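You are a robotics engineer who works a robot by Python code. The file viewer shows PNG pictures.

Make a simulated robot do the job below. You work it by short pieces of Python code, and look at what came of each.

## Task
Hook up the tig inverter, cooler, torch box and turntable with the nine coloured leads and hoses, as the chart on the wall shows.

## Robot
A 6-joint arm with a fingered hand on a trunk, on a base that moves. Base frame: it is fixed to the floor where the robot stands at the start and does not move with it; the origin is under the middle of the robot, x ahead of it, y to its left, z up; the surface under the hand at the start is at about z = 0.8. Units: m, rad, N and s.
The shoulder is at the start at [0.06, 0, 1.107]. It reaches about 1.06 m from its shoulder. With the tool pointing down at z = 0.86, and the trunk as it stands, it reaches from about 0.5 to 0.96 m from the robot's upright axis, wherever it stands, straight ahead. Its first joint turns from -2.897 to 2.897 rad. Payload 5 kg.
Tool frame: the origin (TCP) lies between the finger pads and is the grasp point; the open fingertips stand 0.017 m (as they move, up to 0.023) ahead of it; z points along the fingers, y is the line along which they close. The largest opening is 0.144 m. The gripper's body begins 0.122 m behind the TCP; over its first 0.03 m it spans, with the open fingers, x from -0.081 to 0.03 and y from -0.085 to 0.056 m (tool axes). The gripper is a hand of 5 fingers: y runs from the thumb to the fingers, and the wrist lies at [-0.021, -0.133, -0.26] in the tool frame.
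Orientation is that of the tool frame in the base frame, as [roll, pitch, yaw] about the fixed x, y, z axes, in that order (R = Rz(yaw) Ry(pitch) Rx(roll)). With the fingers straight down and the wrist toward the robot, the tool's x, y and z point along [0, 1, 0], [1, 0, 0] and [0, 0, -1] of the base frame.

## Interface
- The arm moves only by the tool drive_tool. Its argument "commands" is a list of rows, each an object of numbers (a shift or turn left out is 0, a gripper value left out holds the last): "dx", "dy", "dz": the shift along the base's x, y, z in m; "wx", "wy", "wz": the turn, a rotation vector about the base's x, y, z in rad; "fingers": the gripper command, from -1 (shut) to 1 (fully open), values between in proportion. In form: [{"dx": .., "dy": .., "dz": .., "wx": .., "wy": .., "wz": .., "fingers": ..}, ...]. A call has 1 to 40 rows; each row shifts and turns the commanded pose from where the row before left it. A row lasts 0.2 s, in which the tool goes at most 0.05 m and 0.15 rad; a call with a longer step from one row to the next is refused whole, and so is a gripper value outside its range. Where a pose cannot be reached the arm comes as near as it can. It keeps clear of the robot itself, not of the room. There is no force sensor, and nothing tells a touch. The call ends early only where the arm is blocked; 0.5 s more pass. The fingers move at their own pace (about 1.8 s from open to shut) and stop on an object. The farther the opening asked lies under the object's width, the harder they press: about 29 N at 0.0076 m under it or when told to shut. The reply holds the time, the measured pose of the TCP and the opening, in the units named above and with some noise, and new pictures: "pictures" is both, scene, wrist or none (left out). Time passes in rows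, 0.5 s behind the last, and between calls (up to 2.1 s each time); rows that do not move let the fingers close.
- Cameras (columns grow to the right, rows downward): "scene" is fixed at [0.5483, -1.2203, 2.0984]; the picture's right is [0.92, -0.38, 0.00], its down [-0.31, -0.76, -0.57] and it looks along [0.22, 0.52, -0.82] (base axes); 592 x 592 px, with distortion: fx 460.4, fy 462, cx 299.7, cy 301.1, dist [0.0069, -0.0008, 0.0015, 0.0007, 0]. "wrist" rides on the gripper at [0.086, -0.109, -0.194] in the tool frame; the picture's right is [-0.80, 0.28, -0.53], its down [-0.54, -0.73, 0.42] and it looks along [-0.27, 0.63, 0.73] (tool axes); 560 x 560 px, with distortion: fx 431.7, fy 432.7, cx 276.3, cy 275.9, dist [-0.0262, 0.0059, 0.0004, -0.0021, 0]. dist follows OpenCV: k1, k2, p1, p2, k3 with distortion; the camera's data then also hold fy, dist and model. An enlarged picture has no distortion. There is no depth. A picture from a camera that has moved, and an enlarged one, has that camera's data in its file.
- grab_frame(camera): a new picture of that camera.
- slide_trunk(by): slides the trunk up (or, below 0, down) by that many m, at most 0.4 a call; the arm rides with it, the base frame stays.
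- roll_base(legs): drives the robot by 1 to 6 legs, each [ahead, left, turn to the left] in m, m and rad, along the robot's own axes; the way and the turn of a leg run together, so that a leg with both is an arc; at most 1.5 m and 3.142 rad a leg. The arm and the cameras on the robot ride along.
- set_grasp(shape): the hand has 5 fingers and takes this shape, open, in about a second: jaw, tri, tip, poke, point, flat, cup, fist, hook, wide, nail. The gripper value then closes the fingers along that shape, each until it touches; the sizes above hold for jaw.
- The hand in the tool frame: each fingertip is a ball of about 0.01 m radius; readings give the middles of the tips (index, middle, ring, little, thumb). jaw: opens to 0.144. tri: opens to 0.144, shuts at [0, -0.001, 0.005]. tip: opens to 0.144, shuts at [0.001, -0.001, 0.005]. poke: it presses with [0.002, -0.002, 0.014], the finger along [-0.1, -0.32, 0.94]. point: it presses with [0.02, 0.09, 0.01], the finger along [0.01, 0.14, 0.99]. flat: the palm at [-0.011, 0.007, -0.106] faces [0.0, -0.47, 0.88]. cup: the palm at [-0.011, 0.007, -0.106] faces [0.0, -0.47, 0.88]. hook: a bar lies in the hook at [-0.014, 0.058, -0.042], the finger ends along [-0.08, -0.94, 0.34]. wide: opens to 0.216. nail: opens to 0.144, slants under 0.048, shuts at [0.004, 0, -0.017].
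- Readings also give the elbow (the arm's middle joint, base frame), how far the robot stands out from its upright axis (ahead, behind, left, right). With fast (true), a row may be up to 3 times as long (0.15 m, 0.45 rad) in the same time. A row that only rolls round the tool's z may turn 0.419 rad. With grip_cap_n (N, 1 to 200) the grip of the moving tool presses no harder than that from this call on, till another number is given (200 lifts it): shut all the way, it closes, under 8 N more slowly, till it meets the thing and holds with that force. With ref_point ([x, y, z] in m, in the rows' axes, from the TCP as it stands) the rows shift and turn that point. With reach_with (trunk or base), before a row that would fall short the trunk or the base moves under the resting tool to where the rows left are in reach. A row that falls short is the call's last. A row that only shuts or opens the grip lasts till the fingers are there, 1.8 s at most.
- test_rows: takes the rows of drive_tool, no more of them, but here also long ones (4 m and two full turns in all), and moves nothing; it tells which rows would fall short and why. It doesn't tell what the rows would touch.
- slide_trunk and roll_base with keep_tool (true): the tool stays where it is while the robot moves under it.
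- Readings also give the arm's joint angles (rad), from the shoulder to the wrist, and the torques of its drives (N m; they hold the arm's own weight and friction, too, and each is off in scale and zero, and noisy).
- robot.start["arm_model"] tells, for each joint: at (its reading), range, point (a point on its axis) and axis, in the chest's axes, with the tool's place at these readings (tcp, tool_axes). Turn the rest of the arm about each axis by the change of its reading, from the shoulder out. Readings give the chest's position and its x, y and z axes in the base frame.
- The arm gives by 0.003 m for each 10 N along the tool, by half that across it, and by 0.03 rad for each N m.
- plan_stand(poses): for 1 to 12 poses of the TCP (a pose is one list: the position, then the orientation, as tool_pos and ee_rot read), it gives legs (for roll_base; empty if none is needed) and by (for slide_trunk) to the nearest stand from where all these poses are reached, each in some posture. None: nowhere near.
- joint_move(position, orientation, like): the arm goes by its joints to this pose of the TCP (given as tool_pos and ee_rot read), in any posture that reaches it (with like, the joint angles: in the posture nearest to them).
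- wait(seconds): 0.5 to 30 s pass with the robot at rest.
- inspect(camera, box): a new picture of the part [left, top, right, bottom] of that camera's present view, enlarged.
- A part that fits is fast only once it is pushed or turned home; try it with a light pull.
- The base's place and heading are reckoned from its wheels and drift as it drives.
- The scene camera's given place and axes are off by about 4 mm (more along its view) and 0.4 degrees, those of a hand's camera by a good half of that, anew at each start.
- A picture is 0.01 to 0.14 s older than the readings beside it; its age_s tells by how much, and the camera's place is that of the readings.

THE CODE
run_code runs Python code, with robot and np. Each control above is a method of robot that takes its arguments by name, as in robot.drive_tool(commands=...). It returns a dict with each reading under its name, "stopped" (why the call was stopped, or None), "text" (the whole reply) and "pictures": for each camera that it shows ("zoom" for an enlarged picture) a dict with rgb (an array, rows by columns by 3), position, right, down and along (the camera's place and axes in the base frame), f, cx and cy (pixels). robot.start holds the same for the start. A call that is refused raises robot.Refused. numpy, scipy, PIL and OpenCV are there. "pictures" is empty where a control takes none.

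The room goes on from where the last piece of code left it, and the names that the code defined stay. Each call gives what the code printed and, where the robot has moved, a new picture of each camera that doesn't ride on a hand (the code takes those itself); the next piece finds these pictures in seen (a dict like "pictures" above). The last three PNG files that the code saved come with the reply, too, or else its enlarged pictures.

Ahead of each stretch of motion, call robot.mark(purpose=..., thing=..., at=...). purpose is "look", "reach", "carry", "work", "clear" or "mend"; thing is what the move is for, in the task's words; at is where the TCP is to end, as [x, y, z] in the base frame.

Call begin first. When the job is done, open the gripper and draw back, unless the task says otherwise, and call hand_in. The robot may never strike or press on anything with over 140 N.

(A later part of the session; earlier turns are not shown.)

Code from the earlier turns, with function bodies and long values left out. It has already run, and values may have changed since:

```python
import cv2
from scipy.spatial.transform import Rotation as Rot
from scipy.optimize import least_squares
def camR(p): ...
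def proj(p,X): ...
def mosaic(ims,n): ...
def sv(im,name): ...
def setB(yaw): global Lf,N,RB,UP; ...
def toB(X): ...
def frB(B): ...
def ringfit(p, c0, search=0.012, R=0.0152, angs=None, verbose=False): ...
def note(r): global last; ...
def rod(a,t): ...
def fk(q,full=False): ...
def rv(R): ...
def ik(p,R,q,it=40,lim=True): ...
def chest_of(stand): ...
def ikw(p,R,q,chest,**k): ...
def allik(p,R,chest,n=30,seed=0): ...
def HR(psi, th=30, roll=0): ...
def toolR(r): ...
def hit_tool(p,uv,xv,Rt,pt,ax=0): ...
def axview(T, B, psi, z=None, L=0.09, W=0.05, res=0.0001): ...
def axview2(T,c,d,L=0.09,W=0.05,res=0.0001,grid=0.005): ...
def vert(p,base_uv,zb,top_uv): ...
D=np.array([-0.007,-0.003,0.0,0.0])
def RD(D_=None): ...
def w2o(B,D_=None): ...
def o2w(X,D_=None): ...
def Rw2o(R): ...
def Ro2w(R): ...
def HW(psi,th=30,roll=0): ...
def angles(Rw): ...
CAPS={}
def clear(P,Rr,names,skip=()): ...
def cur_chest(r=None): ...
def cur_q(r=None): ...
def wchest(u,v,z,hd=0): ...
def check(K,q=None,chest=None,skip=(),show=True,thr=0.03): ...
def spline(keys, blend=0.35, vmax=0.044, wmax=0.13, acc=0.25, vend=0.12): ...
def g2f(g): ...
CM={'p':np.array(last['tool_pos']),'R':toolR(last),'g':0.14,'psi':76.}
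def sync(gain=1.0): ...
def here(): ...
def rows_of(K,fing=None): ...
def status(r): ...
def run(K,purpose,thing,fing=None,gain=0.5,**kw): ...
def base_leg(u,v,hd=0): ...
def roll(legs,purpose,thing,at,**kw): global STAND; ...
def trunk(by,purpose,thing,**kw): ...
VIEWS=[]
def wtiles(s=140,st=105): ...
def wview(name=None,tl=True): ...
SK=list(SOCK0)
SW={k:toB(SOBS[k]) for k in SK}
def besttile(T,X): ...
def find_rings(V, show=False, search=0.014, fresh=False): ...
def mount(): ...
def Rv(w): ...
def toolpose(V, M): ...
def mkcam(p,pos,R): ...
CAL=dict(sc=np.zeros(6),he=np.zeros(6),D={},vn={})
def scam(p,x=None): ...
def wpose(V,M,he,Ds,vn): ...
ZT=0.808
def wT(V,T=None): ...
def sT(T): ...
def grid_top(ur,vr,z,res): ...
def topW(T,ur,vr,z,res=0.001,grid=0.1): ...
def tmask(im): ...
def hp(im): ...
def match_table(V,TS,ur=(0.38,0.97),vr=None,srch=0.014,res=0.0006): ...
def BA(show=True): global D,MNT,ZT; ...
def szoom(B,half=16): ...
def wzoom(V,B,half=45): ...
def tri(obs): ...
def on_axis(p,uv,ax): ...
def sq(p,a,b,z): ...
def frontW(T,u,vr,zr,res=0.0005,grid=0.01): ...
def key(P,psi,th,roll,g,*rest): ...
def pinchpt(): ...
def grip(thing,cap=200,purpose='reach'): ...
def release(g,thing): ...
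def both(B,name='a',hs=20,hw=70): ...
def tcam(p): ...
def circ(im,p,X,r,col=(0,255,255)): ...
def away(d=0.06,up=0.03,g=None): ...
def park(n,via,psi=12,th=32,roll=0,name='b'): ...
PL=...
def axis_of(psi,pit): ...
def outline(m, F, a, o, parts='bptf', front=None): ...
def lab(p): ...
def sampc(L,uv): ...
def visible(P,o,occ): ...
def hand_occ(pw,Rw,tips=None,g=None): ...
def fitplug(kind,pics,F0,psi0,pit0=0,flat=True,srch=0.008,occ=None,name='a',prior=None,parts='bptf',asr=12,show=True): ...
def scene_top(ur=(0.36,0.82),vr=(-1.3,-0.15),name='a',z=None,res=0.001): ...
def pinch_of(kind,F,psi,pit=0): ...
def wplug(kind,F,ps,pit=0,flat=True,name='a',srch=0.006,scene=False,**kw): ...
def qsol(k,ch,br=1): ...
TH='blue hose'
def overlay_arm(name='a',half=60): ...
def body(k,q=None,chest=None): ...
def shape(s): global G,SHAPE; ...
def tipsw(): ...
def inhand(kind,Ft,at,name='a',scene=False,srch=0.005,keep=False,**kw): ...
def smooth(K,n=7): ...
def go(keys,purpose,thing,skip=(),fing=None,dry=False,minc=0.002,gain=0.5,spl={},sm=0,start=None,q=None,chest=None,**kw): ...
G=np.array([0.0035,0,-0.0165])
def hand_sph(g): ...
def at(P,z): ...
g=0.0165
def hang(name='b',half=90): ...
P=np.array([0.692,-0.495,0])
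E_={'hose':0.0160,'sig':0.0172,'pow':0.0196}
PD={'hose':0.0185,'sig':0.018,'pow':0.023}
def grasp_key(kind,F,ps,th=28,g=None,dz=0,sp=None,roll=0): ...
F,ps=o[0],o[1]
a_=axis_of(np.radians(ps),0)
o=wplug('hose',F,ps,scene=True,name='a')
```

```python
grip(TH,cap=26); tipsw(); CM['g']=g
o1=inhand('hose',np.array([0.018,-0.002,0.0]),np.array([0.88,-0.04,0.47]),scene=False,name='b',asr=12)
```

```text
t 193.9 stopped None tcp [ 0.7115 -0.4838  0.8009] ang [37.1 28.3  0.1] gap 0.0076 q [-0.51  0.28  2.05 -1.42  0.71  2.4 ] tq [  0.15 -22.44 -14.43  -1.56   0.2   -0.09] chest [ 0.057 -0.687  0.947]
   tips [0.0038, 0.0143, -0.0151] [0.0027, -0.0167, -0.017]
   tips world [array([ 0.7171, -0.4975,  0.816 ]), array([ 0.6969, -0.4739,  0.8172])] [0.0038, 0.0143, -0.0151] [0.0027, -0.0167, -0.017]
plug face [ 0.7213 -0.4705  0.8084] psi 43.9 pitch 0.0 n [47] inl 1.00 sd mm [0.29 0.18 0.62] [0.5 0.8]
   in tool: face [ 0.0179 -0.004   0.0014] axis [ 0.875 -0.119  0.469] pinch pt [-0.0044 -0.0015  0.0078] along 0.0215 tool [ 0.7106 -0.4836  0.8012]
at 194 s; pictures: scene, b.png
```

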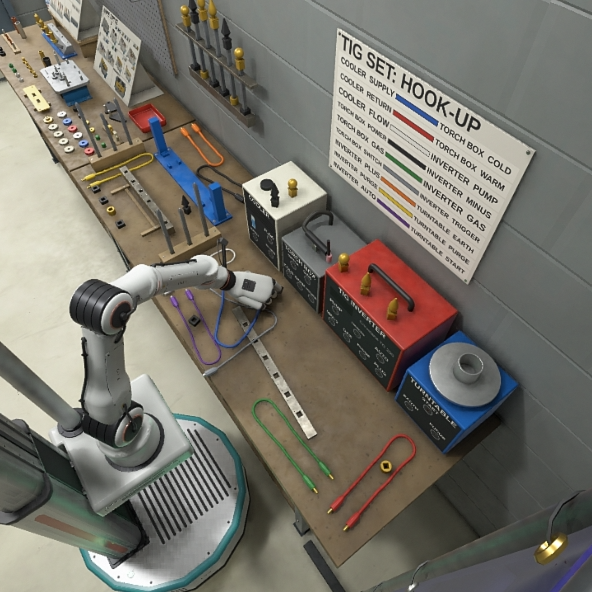

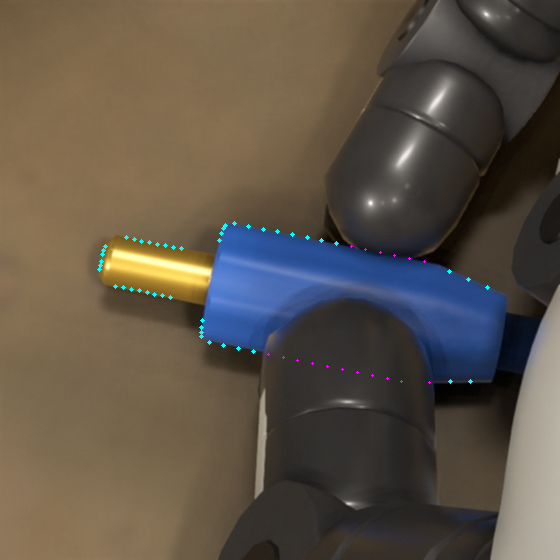

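```python
def rot_between(a,b):
    c=np.cross(a,b); s=np.linalg.norm(c); return Rv(c/max(s,1e-12)*np.arctan2(s,np.dot(a,b)))
EX=np.array([1.,0,0])
def plug_key(Ft,at_,Fw,roll=0,axis=EX,sp=None,g=None):
    R0=HW(0,np.degrees(np.arctan2(at_[2],at_[0])),0); Rw=rot_between(EX,axis)@Rot.from_euler('x',roll,degrees=True).as_matrix()@rot_between(R0@at_,EX)@R0
    return list(np.array(Fw)-Rw@Ft)+list(angles(Rw))+[g or CM['g'],sp]
def rings_near(V,B,n=6):
    V['rings']={}; w=V['w']; cw=wT(V,[w])[0]; pw,Rw,_,_=wpose(V,MNT,CAL['he'],D,np.zeros(6)); occ=hand_occ(pw,Rw); cand=[]
    for k in SK:
        if k in DONE: continue
        d=SW[k]-cw['position']; dist=np.linalg.norm(d); u,v=proj(cw,SW[k])
        if 25<u<535 and 25<v<535 and d[0]/dist>0.085 and np.dot(d/dist,cw['along'])>0.7 and visible(SW[k][None],cw['position'],occ)[0]: cand.append((np.linalg.norm(SW[k]-B),k,dist))
    for _,k,dist in sorted(cand)[:n]:
        p=wzoom(V,SW[k],int(max(30,432*0.028/dist))); po=mkcam(p,frB(p['position']),RB@camR(p))
        try: c,r,okf,sd,sc=ringfit(po,SW[k],search=0.012)
        except Exception: continue
        if okf>0.5 and sd<0.25 and abs(r-0.0147)<0.0008 and sc>10: V['rings'][k]=proj(cw,c)
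    return V['rings']
def refine(V,sp=0.001):
    i=[j for j,x in enumerate(VIEWS) if x is V][0]; ks=list(V['rings'])
    if not ks: return np.zeros(6)
    def res(x):
        _,_,pc,Rc=wpose(V,MNT,CAL['he'],D,x); return np.r_[x[:3]/sp,x[3:]/0.002,((proj(mkcam(V['w'],pc,Rc),np.array([SW[k] for k in ks]))-np.array([V['rings'][k] for k in ks]))/0.15).ravel()]
    s=least_squares(res,np.zeros(6),x_scale=0.001,loss='soft_l1',f_scale=2); CAL['vn'][i]=s.x; print('   rings',ks,'shift',(toB(s.x[:3])*1000).round(1),'res',np.abs(s.fun[6:]).max().round(1)); return s.x
DONE=set()
def look(kind,sock,Ft,at_,name='a',srch=0.004,asr=8,parts='bptf',rings=True,scene=True):
    m=PL[kind]; V=wview(tl=False); S=SW[sock]; i=len(VIEWS)-1; CAL['vn'].pop(i,None); V['rings']={}
    if rings: rings_near(V,S)
    x=refine(V); pw,Rw,pc,_=wpose(V,MNT,CAL['he'],D,x); F=pw+Rw@Ft; a=Rw@at_; c=F+0.0*a
    pics=[wzoom(V,c,int(432*0.042/np.linalg.norm(c-pc)))]+([szoom(c+0.004*a,13)] if scene else [])
    tips=np.array(last['fingertips']); ym=(tips[0][1]+tips[4][1])/2
    def prior(y):
        aa=Rw.T@axis_of(y[3],y[4]); f=Rw.T@(y[:3]-pw); cc=f-aa*np.dot(f-G,aa); return [(cc[1]-ym-0.0005)/0.001]
    F,ps,pit=fitplug(kind,pics,F,np.degrees(np.arctan2(a[1],a[0])),np.degrees(np.arcsin(a[2])),flat=False,srch=srch,asr=asr,occ=hand_occ(pw,Rw),name=None,prior=prior,parts=parts)
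    ims=fitplug.ims; t=np.linspace(0,2*np.pi,24)[:,None]
    for im,p in zip(ims,pics):
        for u,v in proj(p,S+0.0147*(np.cos(t)*[0,1,0]+np.sin(t)*[0,0,1])): cv2.circle(im,(int(round(u)),int(round(v))),1,(255,255,0),-1)
    if name: sv(mosaic(ims,len(ims)),name)
    a=axis_of(np.radians(ps),np.radians(pit)); tip=F+m['Lp']*a; Ft2=Rw.T@(F-pw); at2=Rw.T@a; cc=Ft2-at2*np.dot(Ft2-G,at2)-G
    print('   tip-socket mm',((tip-S)*1000).round(1),'face gap %.1f'%((S[0]-F[0])*1000),'| in tool',Ft2.round(4),at2.round(3),'e %.1f along %.1f'%(np.hypot(cc[0],cc[2])*1000,np.dot(Ft2-G,at2)*1000),'| tool-cmd',((pw-np.array(here()[:3]))*1000).round(1))
    VIEWS.pop(); CAL['vn'].pop(i,None)
    return dict(F=F,a=a,tip=tip,Ft=Ft2,at=at2,pw=pw,Rw=Rw)
SOCK='t_cold'; KD='hose'; RO=18; m=PL[KD]
Ft,at_=o1[3],o1[4]; kpre=plug_key(Ft,at_,SW[SOCK]-[m['Lp']+0.012,0,0],RO,sp=0.015); print(np.round(kpre[:7],3))
check([np.array(plug_key(Ft,at_,SW[SOCK],RO)[:7])])
k=here(); k[2]+=0.03; k[0]+=0.003; k[3]-=10
go([k,kpre],'carry',TH,fing='hold',skip=['bench']); tipsw()
L=look(KD,SOCK,Ft,at_,asr=12)
```

```text
[ 0.74  -0.517  0.852 -7.212 25.989 17.867  0.016]
rows 0 ikerr 0.0000@0 dqmax 0.00 qmin [-0.44  0.46  1.55 -0.94  1.27  2.26] qmax [-0.44  0.46  1.55 -0.94  1.27  2.26] qend [-0.44  0.46  1.55 -0.94  1.27  2.26]
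   near: tbox 0.009(ttip@0), cooler 0.012(tIP@0)
rows 19 ikerr 0.0000@0 dqmax 0.09 qmin [-0.55  0.28  1.65 -1.42  0.71  2.25] qmax [-0.46  0.39  2.05 -0.94  1.25  2.41] qend [-0.46  0.39  1.65 -0.94  1.25  2.3 ]
   near: 
t 198.2 stopped None tcp [ 0.7403 -0.5181  0.8517] ang [-7.3 25.6 17.7] gap 0.0061 q [-0.45  0.39  1.65 -0.94  1.26  2.29] tq [  0.14 -25.14 -15.82  -1.75  -0.41  -0.1 ] chest [ 0.058 -0.686  0.947]
   err mm [-0.2 -1.  -0.2] deg [-0.14  0.41 -0.01]
   tips world [array([ 0.7346, -0.5347,  0.8624]), array([ 0.7368, -0.5066,  0.8725])] [0.0035, 0.0131, -0.0154] [0.0027, -0.0167, -0.017]
   rings ['t_cold', 't_warm', 't_switch', 't_power', 't_gas', 'i_minus'] shift [-1.2  0.5  0.2] res 0.3
plug face [ 0.7556 -0.5175  0.859 ] psi -0.4 pitch 1.1 n [46, 38] inl 1.00 sd mm [0.05 0.03 0.09] [0.1 0.5]
   tip-socket mm [-13.7  -0.3  -0.2] face gap 29.4 | in tool [ 0.0178 -0.0038  0.0019] [ 0.887 -0.12   0.446] e 10.0 along 21.3 | tool-cmd [-1.8  0.3  0.2]
at 198 s; pictures: scene, a.png
```

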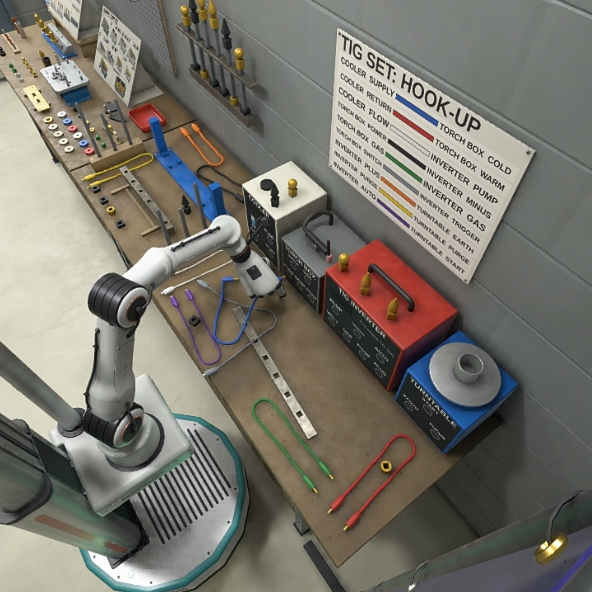

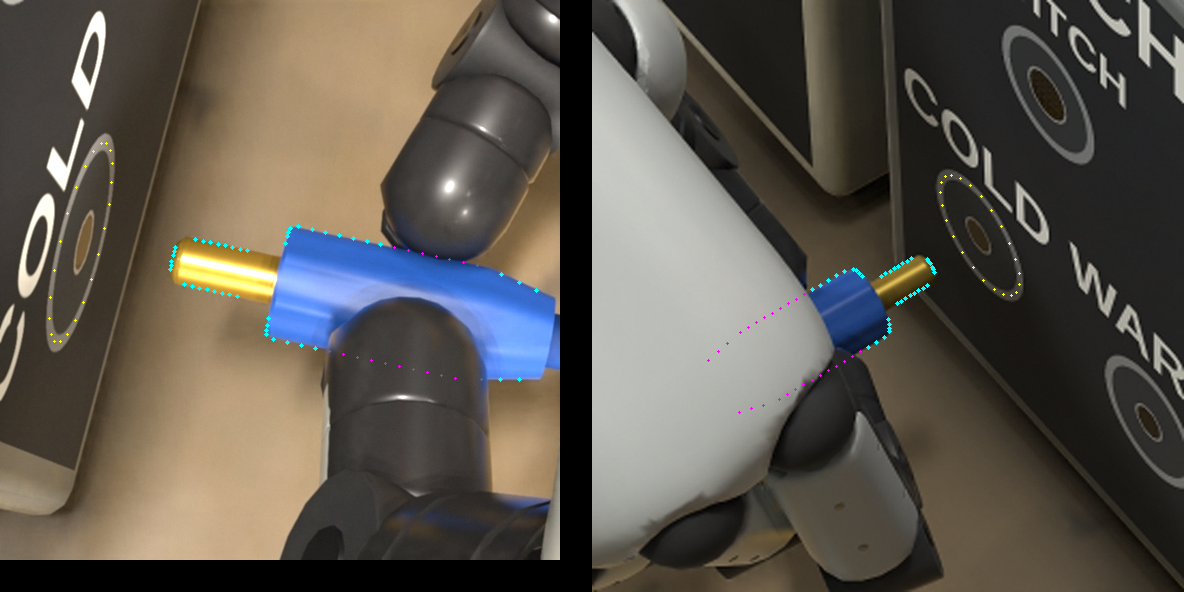

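```python
def shift(keys_d,L=None,purpose='work',square=0.0,fing='hold',skip=(),minc=-1,**kw):
    # keys_d: list of (world shift from now, speed); square: share of the plug's tilt taken out, about the pin's tip
    k=np.array(here()); Rw=HW(*k[3:6]); p=k[:3]; a=k[3:6]
    if square and L is not None:
        dR=Rv(square*rv(rot_between(L['a'],EX))); tip=p+(L['tip']-L['pw']); p=tip+dR@(p-tip); a=angles(dR@Rw)
    return go([list(p+np.array(d))+list(a)+[k[6],sp] for d,sp in keys_d],purpose,TH,fing=fing,gain=0,skip=skip,minc=minc,spl=dict(acc=0.25,vend=0.06),**kw)
e=SW[SOCK]-L['tip']
shift([([e[0]-0.004,e[1],e[2]],0.007),([e[0]+0.008,e[1],e[2]],0.004)],L,square=1.0); tipsw()
L=look(KD,SOCK,L['Ft'],L['at'],parts='bf',srch=0.003,asr=4,name='a')
```

```text
rows 5 ikerr 0.0000@4 dqmax 0.03 qmin [-0.46  0.4   1.55 -0.94  1.26  2.23] qmax [-0.43  0.45  1.65 -0.93  1.3   2.3 ] qend [-0.43  0.45  1.55 -0.93  1.3   2.23]
   near: tbox 0.015(ttip@5), cooler 0.017(tIP@5)
t 199.6 stopped None tcp [ 0.7599 -0.5164  0.853 ] ang [-7.2 24.9 17.8] gap 0.006 q [-0.43  0.45  1.56 -0.92  1.28  2.23] tq [  0.74 -27.02 -16.85  -2.31  -1.13   0.09] chest [ 0.057 -0.686  0.947]
   err mm [-2.1  1.1  0.3] deg [ 0.16 -0.27 -0.02]
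   tips world [array([ 0.7567, -0.5337,  0.8639]), array([ 0.7561, -0.5045,  0.8735])] [0.0057, 0.0134, -0.0147] [0.002, -0.0171, -0.0167]
   rings ['t_cold', 't_warm', 't_switch', 't_gas'] shift [ 0.1 -1.1 -0.1] res 0.3
plug face [ 0.7756 -0.5173  0.8593] psi 0.2 pitch 0.2 n [24, 12] inl 1.00 sd mm [0.07 0.06 0.18] [0.2 0.8]
   tip-socket mm [ 6.3  0.2 -0.1] face gap 9.4 | in tool [ 0.0169 -0.0039  0.0015] [ 0.885 -0.121  0.45 ] e 9.9 along 20.4 | tool-cmd [-2.5  0.3 -0.1]
at 200 s; pictures: scene, a.png
```

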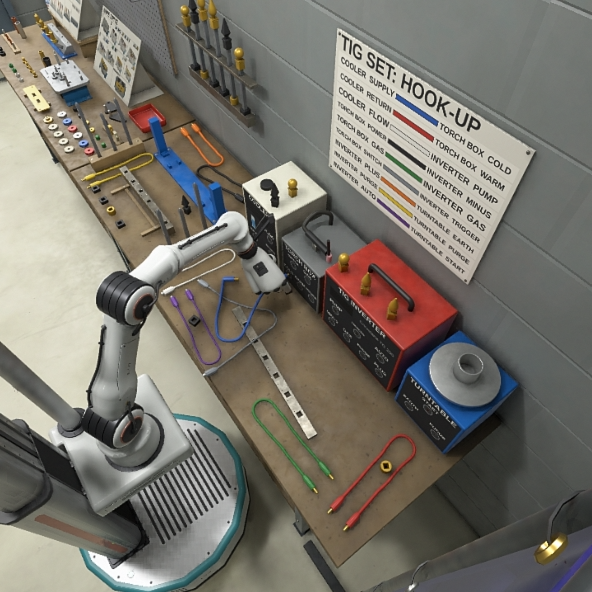

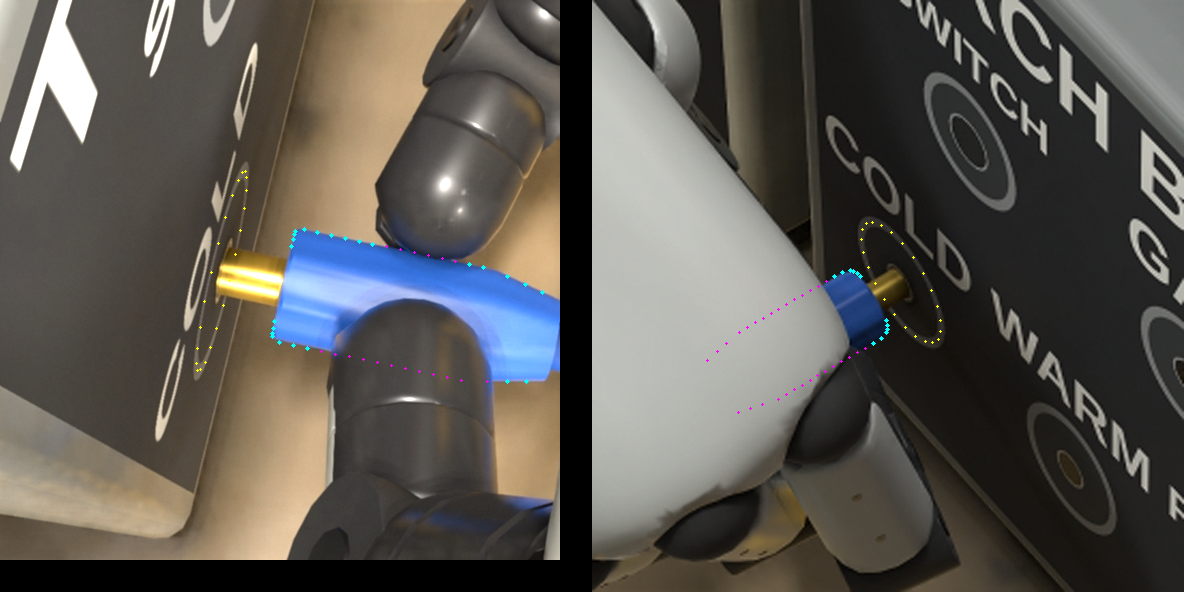

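```python
shift([([0.0094+0.003,0,0],0.004)]); tipsw()
L=look(KD,SOCK,L['Ft'],L['at'],parts='bf',srch=0.003,asr=4,name='a')
```

```text
rows 4 ikerr 0.0000@0 dqmax 0.01 qmin [-0.43  0.45  1.51 -0.93  1.3   2.2 ] qmax [-0.43  0.49  1.55 -0.93  1.31  2.23] qend [-0.43  0.49  1.51 -0.93  1.31  2.2 ]
   near: tbox 0.002(ttip@4), cooler 0.006(tIP@4), torch 0.026(cam@4)
t 200.9 stopped None tcp [ 0.7713 -0.5173  0.8544] ang [-7.2 24.9 17.8] gap 0.0043 q [-0.42  0.48  1.52 -0.92  1.3   2.21] tq [  0.52 -26.3  -16.14  -2.11  -1.53   0.07] chest [ 0.057 -0.687  0.947]
   err mm [-3.1  0.2  1.7] deg [ 0.16 -0.27 -0.02]
   tips world [array([ 0.7678, -0.5341,  0.8652]), array([ 0.7658, -0.5053,  0.8743])] [0.0053, 0.013, -0.0147] [0.0002, -0.0167, -0.017]
plug face [ 0.7867 -0.5158  0.8646] psi -0.5 pitch 2.4 n [20, 12] inl 0.88 sd mm [0.11 0.11 0.29] [0.4 1.3]
   tip-socket mm [17.4  1.5  5.8] face gap -1.7 | in tool [ 0.0174 -0.0063 -0.002 ] [ 0.902 -0.123  0.413] e 7.4 along 19.3 | tool-cmd [-2.8  0.4  1.4]
at 201 s; pictures: scene, a.png
```

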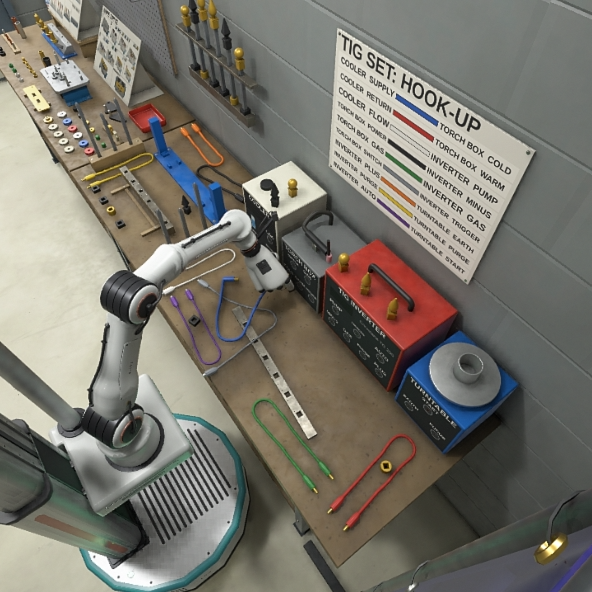

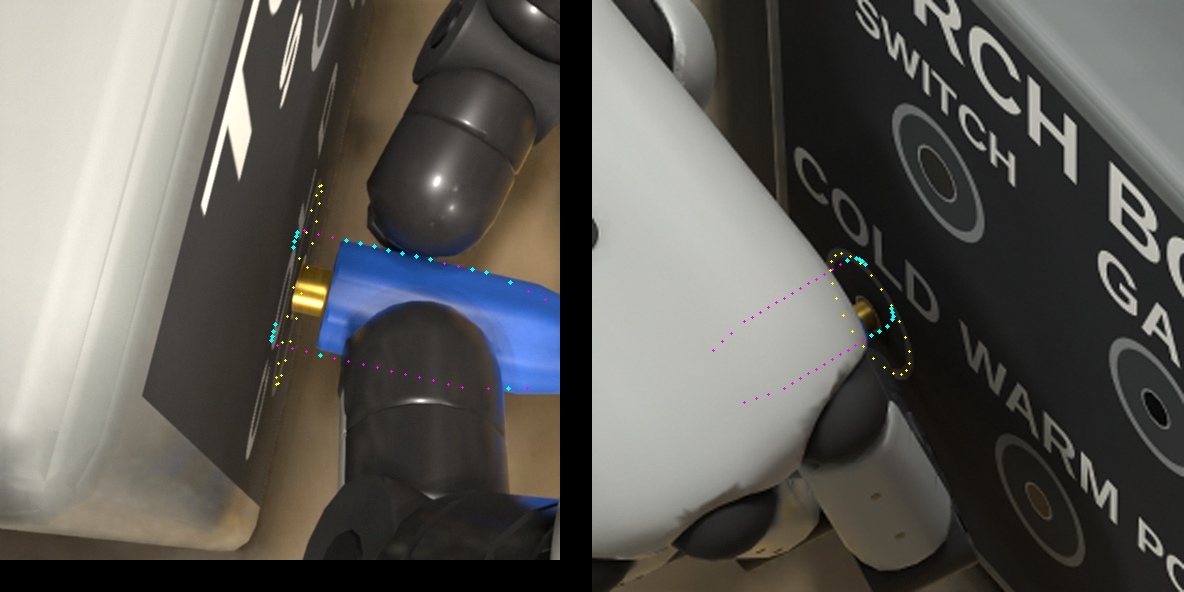

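```python
def pad_key(kind,sock,gap,roll,g,e=0.002,th=27,along=0.022,sp=None,psi=0):
    up=Rot.from_euler('x',roll,degrees=True).as_matrix()@[0,0,1]
    return key(SW[sock]-[gap+along,0,0]+e*up,psi,th,roll,g,sp)
def gapfit(kind,sock,g0=0.003,name='a',half=0.035):
    # the plug stands on the socket's axis: find how far its face is from the panel
    m=PL[kind]; V=wview(tl=False); S=SW[sock]; i=len(VIEWS)-1; V['rings']={}; rings_near(V,S,4); x=refine(V); pw,Rw,pc,_=wpose(V,MNT,CAL['he'],D,x)
    pics=[wzoom(V,S-[0.01,0,0],int(432*half/np.linalg.norm(S-pc))),szoom(S-[0.008,0,0],11)]; occ=hand_occ(pw,Rw); ims=[]
    for p in pics:
        im=np.array(p['rgb']); o=p['position']; n=np.cross(EX,o-S); n/=np.linalg.norm(n)
        for d in np.arange(0,0.0101,0.002):
            for sg in (1,-1):
                a,b=proj(p,[S-[d,0,0]+sg*n*(m['rb']+0.001),S-[d,0,0]+sg*n*(m['rb']+(0.006 if d==0 else 0.003))]); cv2.line(im,tuple(int(round(t)) for t in a),tuple(int(round(t)) for t in b),(0,255,255),1)
        ims.append(im)
    sv(mosaic(ims,2),name); print('   camera to panel %.1f mm'%((S[0]-pc[0])*1000),'pinch',(pw+Rw@G-S).round(4)); VIEWS.pop(); CAL['vn'].pop(i,None)
go_=2*m['rb']+0.009
k=here(); k1=list(k); k1[0]-=0.003; k1[6]=go_
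kp=pad_key(KD,SOCK,0.0045,RO,go_,sp=0.006)
K=np.vstack([[k,k1,k1],spline([k1,kp])[1:]]); K[1:,6]=go_; check(K); run(K,'work',TH,gain=0.5)
gapfit(KD,SOCK,name='b')
grip(TH,cap=200,purpose='work'); CM['g']=g; tipsw()
shift([([0.0045+0.004,0,0],0.003)]); tipsw()
gapfit(KD,SOCK,name='a')
```

```text
rows 9 ikerr 0.0000@1 dqmax 0.02 qmin [-0.43  0.41  1.51 -0.93  1.14  2.21] qmax [-0.43  0.49  1.64 -0.92  1.31  2.24] qend [-0.43  0.41  1.64 -0.92  1.14  2.24]
   near: tbox 0.002(ttip@0), cooler 0.006(tIP@1), torch 0.026(cam@0)
t 203.0 stopped None tcp [ 0.7622 -0.5134  0.8451] ang [-0.1 27.1 18. ] gap 0.0259 q [-0.43  0.41  1.65 -0.92  1.13  2.24] tq [ -0.15 -26.12 -15.86  -1.79  -0.6   -0.05] chest [ 0.058 -0.686  0.947]
   err mm [-0.7 -0.4 -0.8] deg [ 0.03 -0.09 -0.11]
   rings ['t_cold', 't_warm', 't_switch', 't_power'] shift [-0.5  0.1 -0. ] res 0.6
   camera to panel 34.2 mm pinch [-0.0283 -0.0008  0.0014]
t 204.5 stopped None tcp [ 0.7624 -0.5136  0.8451] ang [-0.  27.1 18. ] gap 0.0101 q [-0.43  0.41  1.65 -0.92  1.13  2.24] tq [ -1.15 -27.71 -16.22  -1.64  -0.72  -0.16] chest [ 0.057 -0.685  0.948]
   tips [0.0037, 0.0143, -0.0166] [0.002, -0.0165, -0.0195]
   tips world [array([ 0.7581, -0.5323,  0.8563]), array([ 0.7553, -0.5036,  0.8676])] [0.0037, 0.0143, -0.0166] [0.002, -0.0165, -0.0195]
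rows 3 ikerr 0.0000@2 dqmax 0.01 qmin [-0.43  0.41  1.62 -0.92  1.13  2.23] qmax [-0.42  0.43  1.65 -0.92  1.14  2.24] qend [-0.42  0.43  1.62 -0.92  1.14  2.23]
   near: tbox 0.008(ttip@3), cooler 0.013(tIP@3)
t 205.5 stopped None tcp [ 0.7664 -0.5139  0.8459] ang [-0.3 26.9 18.1] gap 0.0097 q [-0.42  0.42  1.63 -0.91  1.14  2.23] tq [  0.04 -28.07 -20.65  -2.73  -2.66   0.15] chest [ 0.056 -0.686  0.948]
   err mm [-4.7 -0.7  0.4] deg [ 0.09  0.11 -0.26]
   tips world [array([ 0.7634, -0.5331,  0.8567]), array([ 0.7594, -0.5041,  0.8676])] [0.0048, 0.0149, -0.0158] [0.0017, -0.016, -0.0189]
   rings ['t_cold', 't_warm', 't_switch', 't_power'] shift [-1.2  0.3 -0.1] res 0.5
   camera to panel 29.1 mm pinch [-0.0239 -0.0016  0.0017]
at 206 s; pictures: scene, b.png, a.png
```

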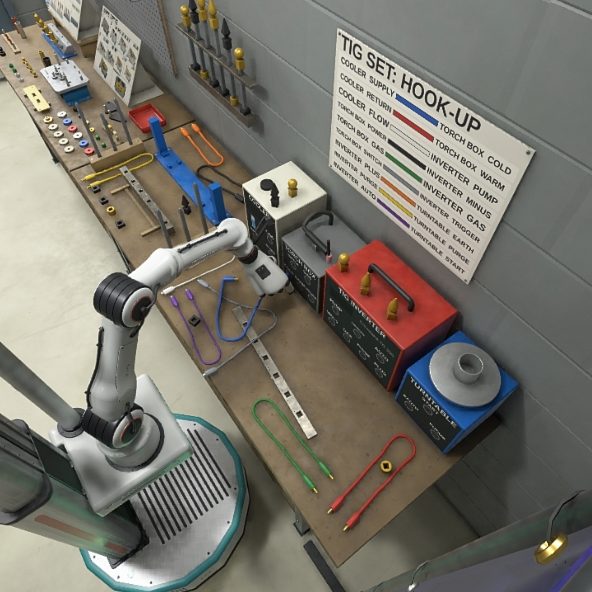

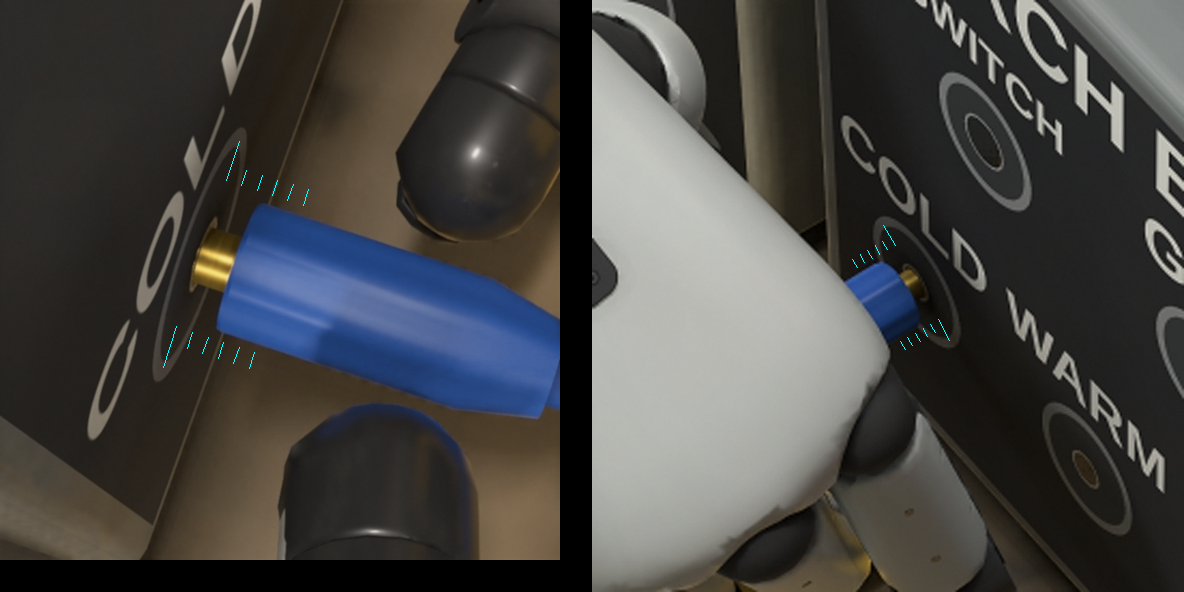

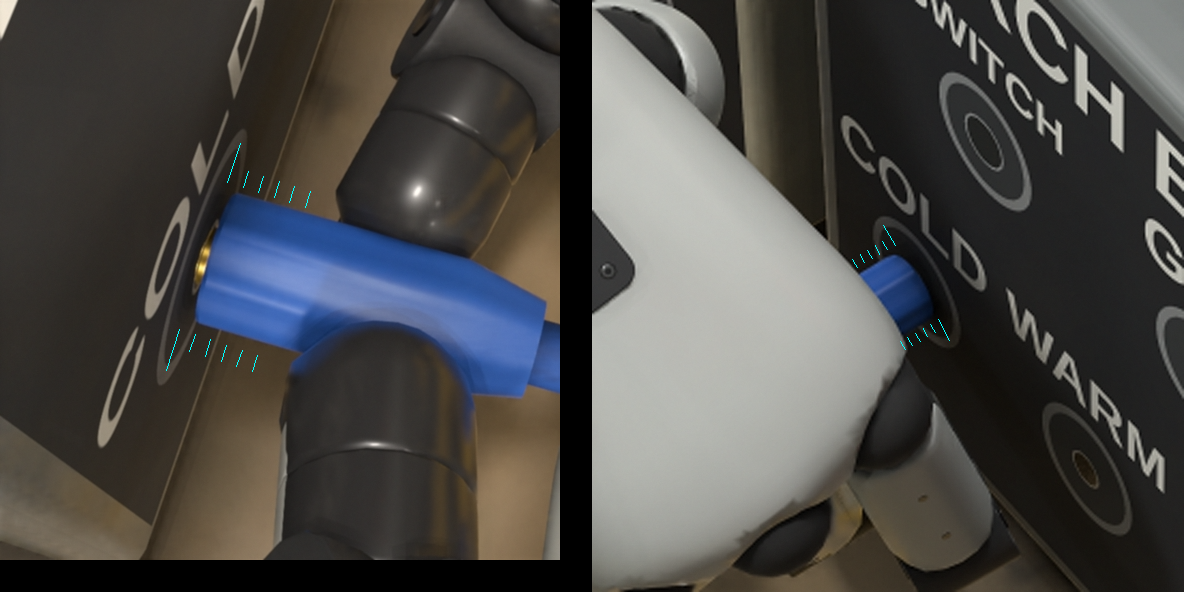

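```python
def gapfit(kind,sock,name='a',half=0.03):
    m=PL[kind]; V=wview(tl=False); S=SW[sock]; i=len(VIEWS)-1; V['rings']={}; rings_near(V,S,4); x=refine(V); pw,Rw,pc,_=wpose(V,MNT,CAL['he'],D,x)
    pics=[wzoom(V,S-[0.01,0,0],int(432*half/np.linalg.norm(S-pc))),szoom(S-[0.008,0,0],11)]; ims=[]; gaps=[]
    for j,p in enumerate(pics):
        im=np.array(p['rgb']); o=p['position']; n=np.cross(EX,o-S); n/=np.linalg.norm(n); mm=np.cross(n,EX); mm*=np.sign(np.dot(mm,o-S))
        if im.mean()<70: im=np.clip(im*1.7,0,255).astype(np.uint8)
        t=np.radians([-55,-45,-35,-20,0,20,35,45,55]); rim=(m['rb']-0.0002)*(np.cos(t)[:,None]*mm+np.sin(t)[:,None]*n); ds=np.arange(-0.0015,0.0105,0.0001); Lb=lab(p)
        C=lambda off: sampc(Lb,proj(p,S+rim[None]-(ds+off)[:,None,None]*EX))
        ref=(C(0.0006)+C(0.0012)+C(0.002))/3; sc=(np.linalg.norm(C(-0.0003)-ref,axis=-1)-np.linalg.norm(C(0.0003)-ref,axis=-1)-np.linalg.norm(C(0.003)-C(0.0006),axis=-1)); sc=np.minimum(sc,0.8).mean(1); gp=ds[sc.argmax()]; gaps.append(gp)
        for u,v in proj(p,S+rim-gp*EX): cv2.circle(im,(int(round(u)),int(round(v))),1,(255,0,255),-1)
        for d in np.arange(0,0.0101,0.002):
            for sg in (1,-1):
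                a,b=proj(p,[S-[d,0,0]+sg*n*(m['rb']+0.001),S-[d,0,0]+sg*n*(m['rb']+(0.006 if d==0 else 0.003))]); cv2.line(im,tuple(int(round(t)) for t in a),tuple(int(round(t)) for t in b),(0,255,255),1)
        ims.append(im)
    if name: sv(mosaic(ims,2),name)
    print('   GAP wrist %.1f scene %.1f | camera to panel %.1f mm'%(gaps[0]*1000,gaps[1]*1000,(S[0]-pc[0])*1000),'pinch',(pw+Rw@G-S).round(4)); VIEWS.pop(); CAL['vn'].pop(i,None)
    return gaps
gapfit(KD,SOCK,name='b')
shift([([0.004,0,0],0.002)]); tipsw()
gapfit(KD,SOCK,name='a')
```

```text
rings ['t_cold', 't_warm', 't_switch', 't_power'] shift [-1.2  0.3 -0.1] res 0.5
   GAP wrist 1.5 scene 1.6 | camera to panel 29.1 mm pinch [-0.0239 -0.0016  0.0017]
rows 3 ikerr 0.0000@3 dqmax 0.00 qmin [-0.42  0.44  1.6  -0.92  1.14  2.22] qmax [-0.42  0.45  1.61 -0.91  1.14  2.22] qend [-0.42  0.45  1.6  -0.91  1.14  2.22]
   near: tbox 0.004(ttip@3), cooler 0.010(tIP@3)
t 206.2 stopped None tcp [ 0.7688 -0.5133  0.846 ] ang [-0.5 27.  18.1] gap 0.0102 q [-0.42  0.43  1.62 -0.91  1.14  2.23] tq [  1.03 -28.14 -22.31  -3.48  -3.83   0.27] chest [ 0.055 -0.686  0.948]
   err mm [-6.2 -0.1  0.5] deg [ 0.08  0.   -0.43]
   tips world [array([ 0.7657, -0.5324,  0.8568]), array([ 0.7618, -0.5035,  0.8677])] [0.0048, 0.0149, -0.0158] [0.0017, -0.016, -0.0189]
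   rings ['t_switch'] shift [-1.4 -0.7  0.1] res 0.1
   GAP wrist 0.0 scene 10.4 | camera to panel 27.4 mm pinch [-0.022  -0.0015  0.0014]
at 206 s; pictures: scene, b.png, a.png
```

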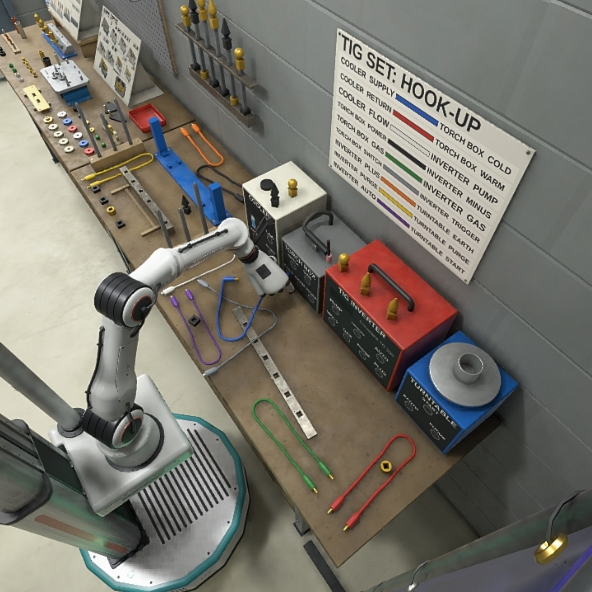

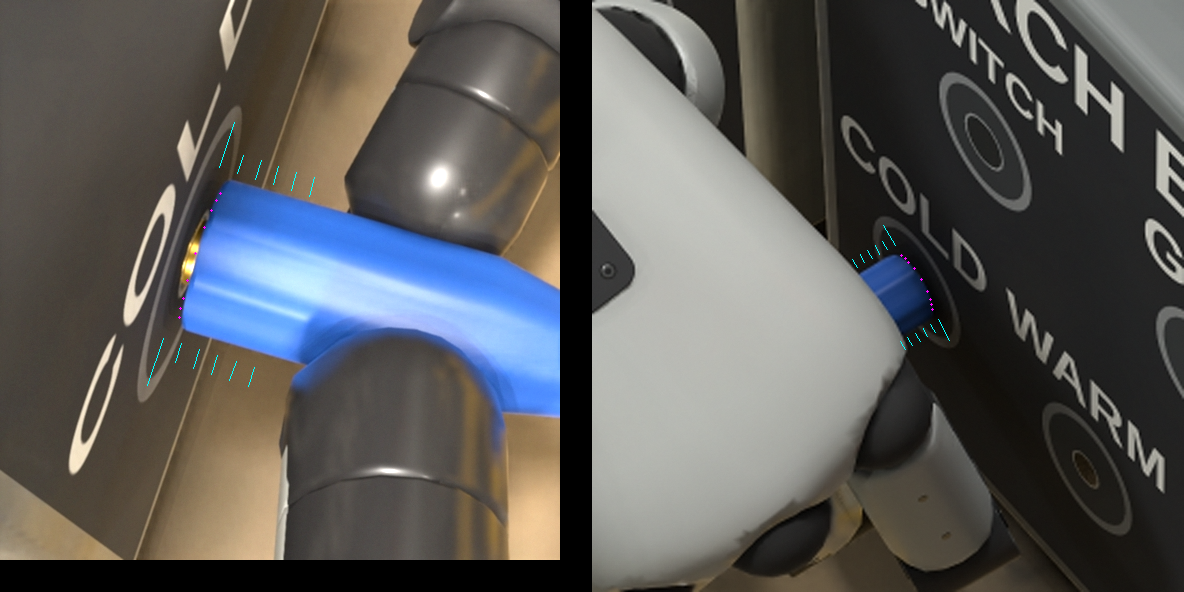

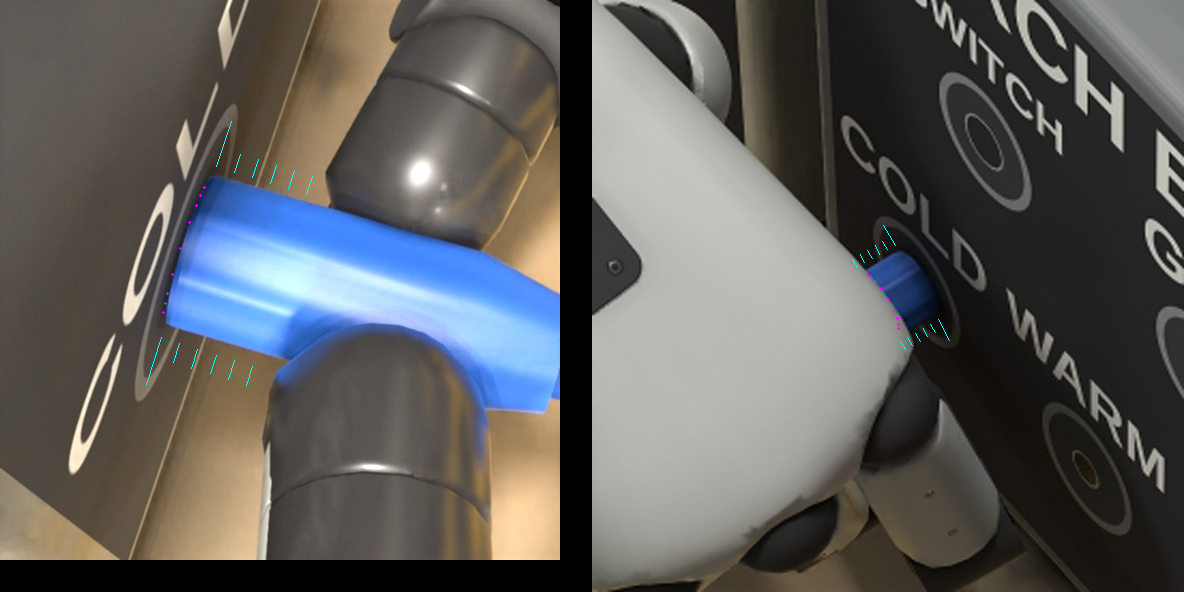

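```python
shift([([-0.0062-0.0035,0,0],0.004)]); tipsw()
gapfit(KD,SOCK,name='a')
```

```text
rows 3 ikerr 0.0000@1 dqmax 0.01 qmin [-0.42  0.42  1.6  -0.92  1.14  2.22] qmax [-0.42  0.45  1.63 -0.91  1.14  2.23] qend [-0.42  0.42  1.63 -0.92  1.14  2.23]
   near: tbox 0.004(ttip@0), cooler 0.010(tIP@0)
t 207.1 stopped None tcp [ 0.767  -0.5122  0.8465] ang [-0.1 27.2 18.1] gap 0.0089 q [-0.42  0.42  1.63 -0.92  1.13  2.23] tq [ -1.31 -26.72 -16.35  -1.4   -0.48  -0.13] chest [ 0.058 -0.686  0.948]
   err mm [1.7 1.  1. ] deg [ 0.06 -0.11 -0.14]
   tips world [array([ 0.764 , -0.5314,  0.8573]), array([ 0.7615, -0.5033,  0.8692])] [0.0048, 0.0149, -0.0158] [0.0037, -0.0155, -0.0193]
   GAP wrist -1.5 scene 0.0 | camera to panel 28.1 mm pinch [-0.022  -0.0005  0.0023]
at 207 s; pictures: scene, a.png
```

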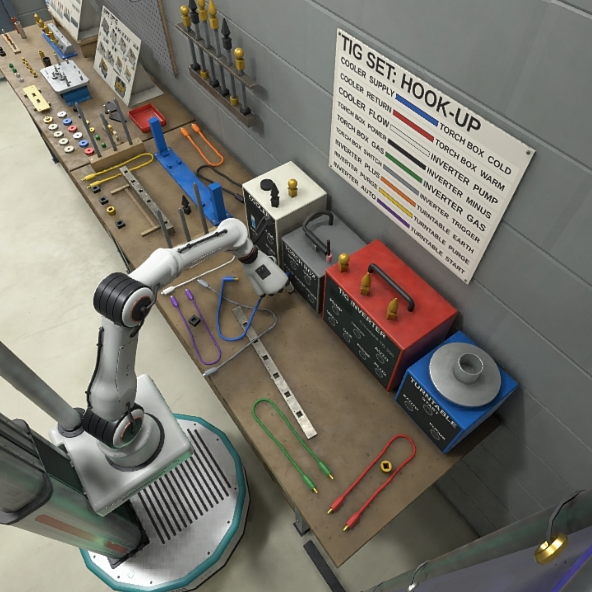

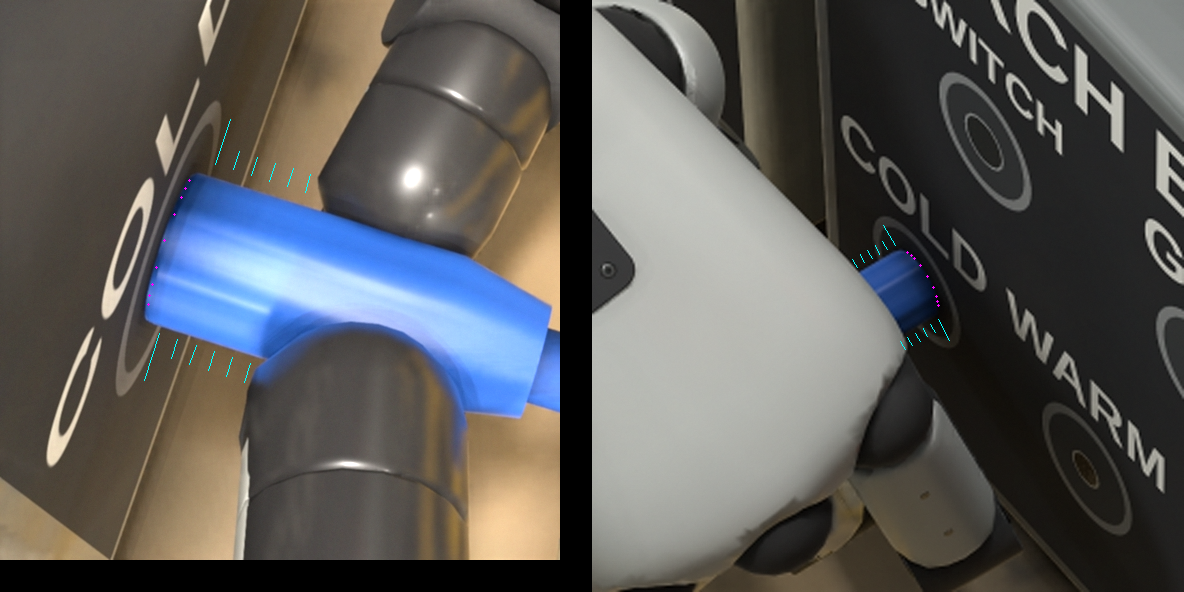

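```python
shift([([-0.0025,0,0],0.003)]); tipsw()
gapfit(KD,SOCK,name='a')
```

```text
rows 1 ikerr 0.0000@1 dqmax 0.01 qmin [-0.43  0.41  1.64 -0.92  1.13  2.24] qmax [-0.43  0.42  1.65 -0.92  1.14  2.24] qend [-0.43  0.41  1.65 -0.92  1.13  2.24]
   near: tbox 0.014(ttip@0), cooler 0.019(tIP@0)
t 207.5 stopped None tcp [ 0.7657 -0.5124  0.8466] ang [-0.  27.2 18.1] gap 0.0087 q [-0.42  0.42  1.64 -0.92  1.13  2.23] tq [ -2.21 -27.26 -13.67  -0.76   0.58  -0.35] chest [ 0.058 -0.686  0.948]
   err mm [2.9 0.8 1.1] deg [ 0.06 -0.11 -0.03]
   tips world [array([ 0.7627, -0.5316,  0.8574]), array([ 0.7618, -0.5023,  0.8696])] [0.0048, 0.0149, -0.0158] [0.0051, -0.0167, -0.0185]
   rings ['t_cold', 't_warm', 't_switch', 't_power'] shift [-1.1 -0.5 -0.4] res 0.5
   GAP wrist 0.1 scene 0.1 | camera to panel 30.5 mm pinch [-0.0245 -0.0006  0.0017]
at 208 s; pictures: scene, a.png
```

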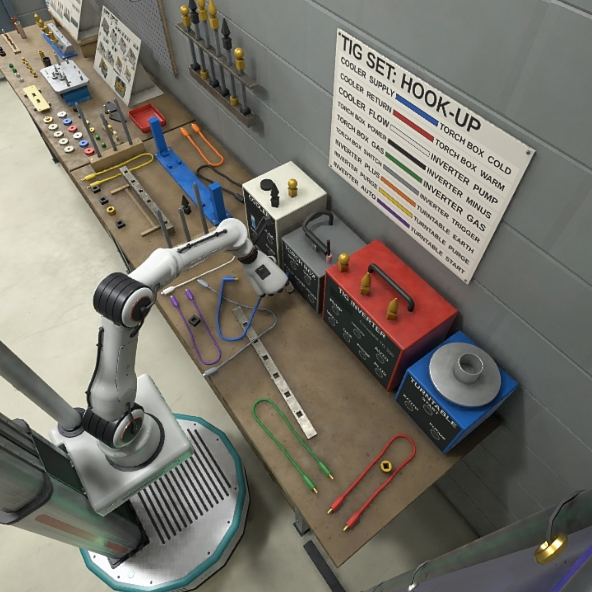

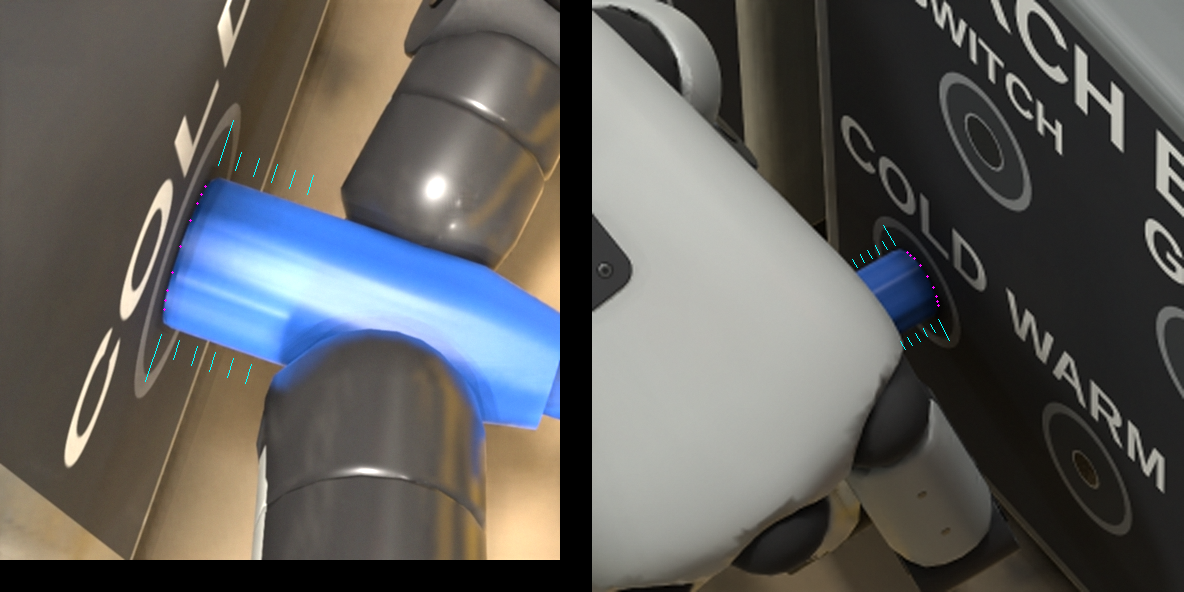

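```python
def done(sock,kind):
    DONE.add(sock); m=PL[kind]; S=SW[sock]; CAPS['P_'+sock]=(S-[0.002,0,0],S-[m['Lb']+0.004,0,0],m['rb'])
done(SOCK,KD)
scene_top(vr=(-0.8,-0.2),name='a',res=0.0006)
```

```text
at 208 s; pictures: a.png
```

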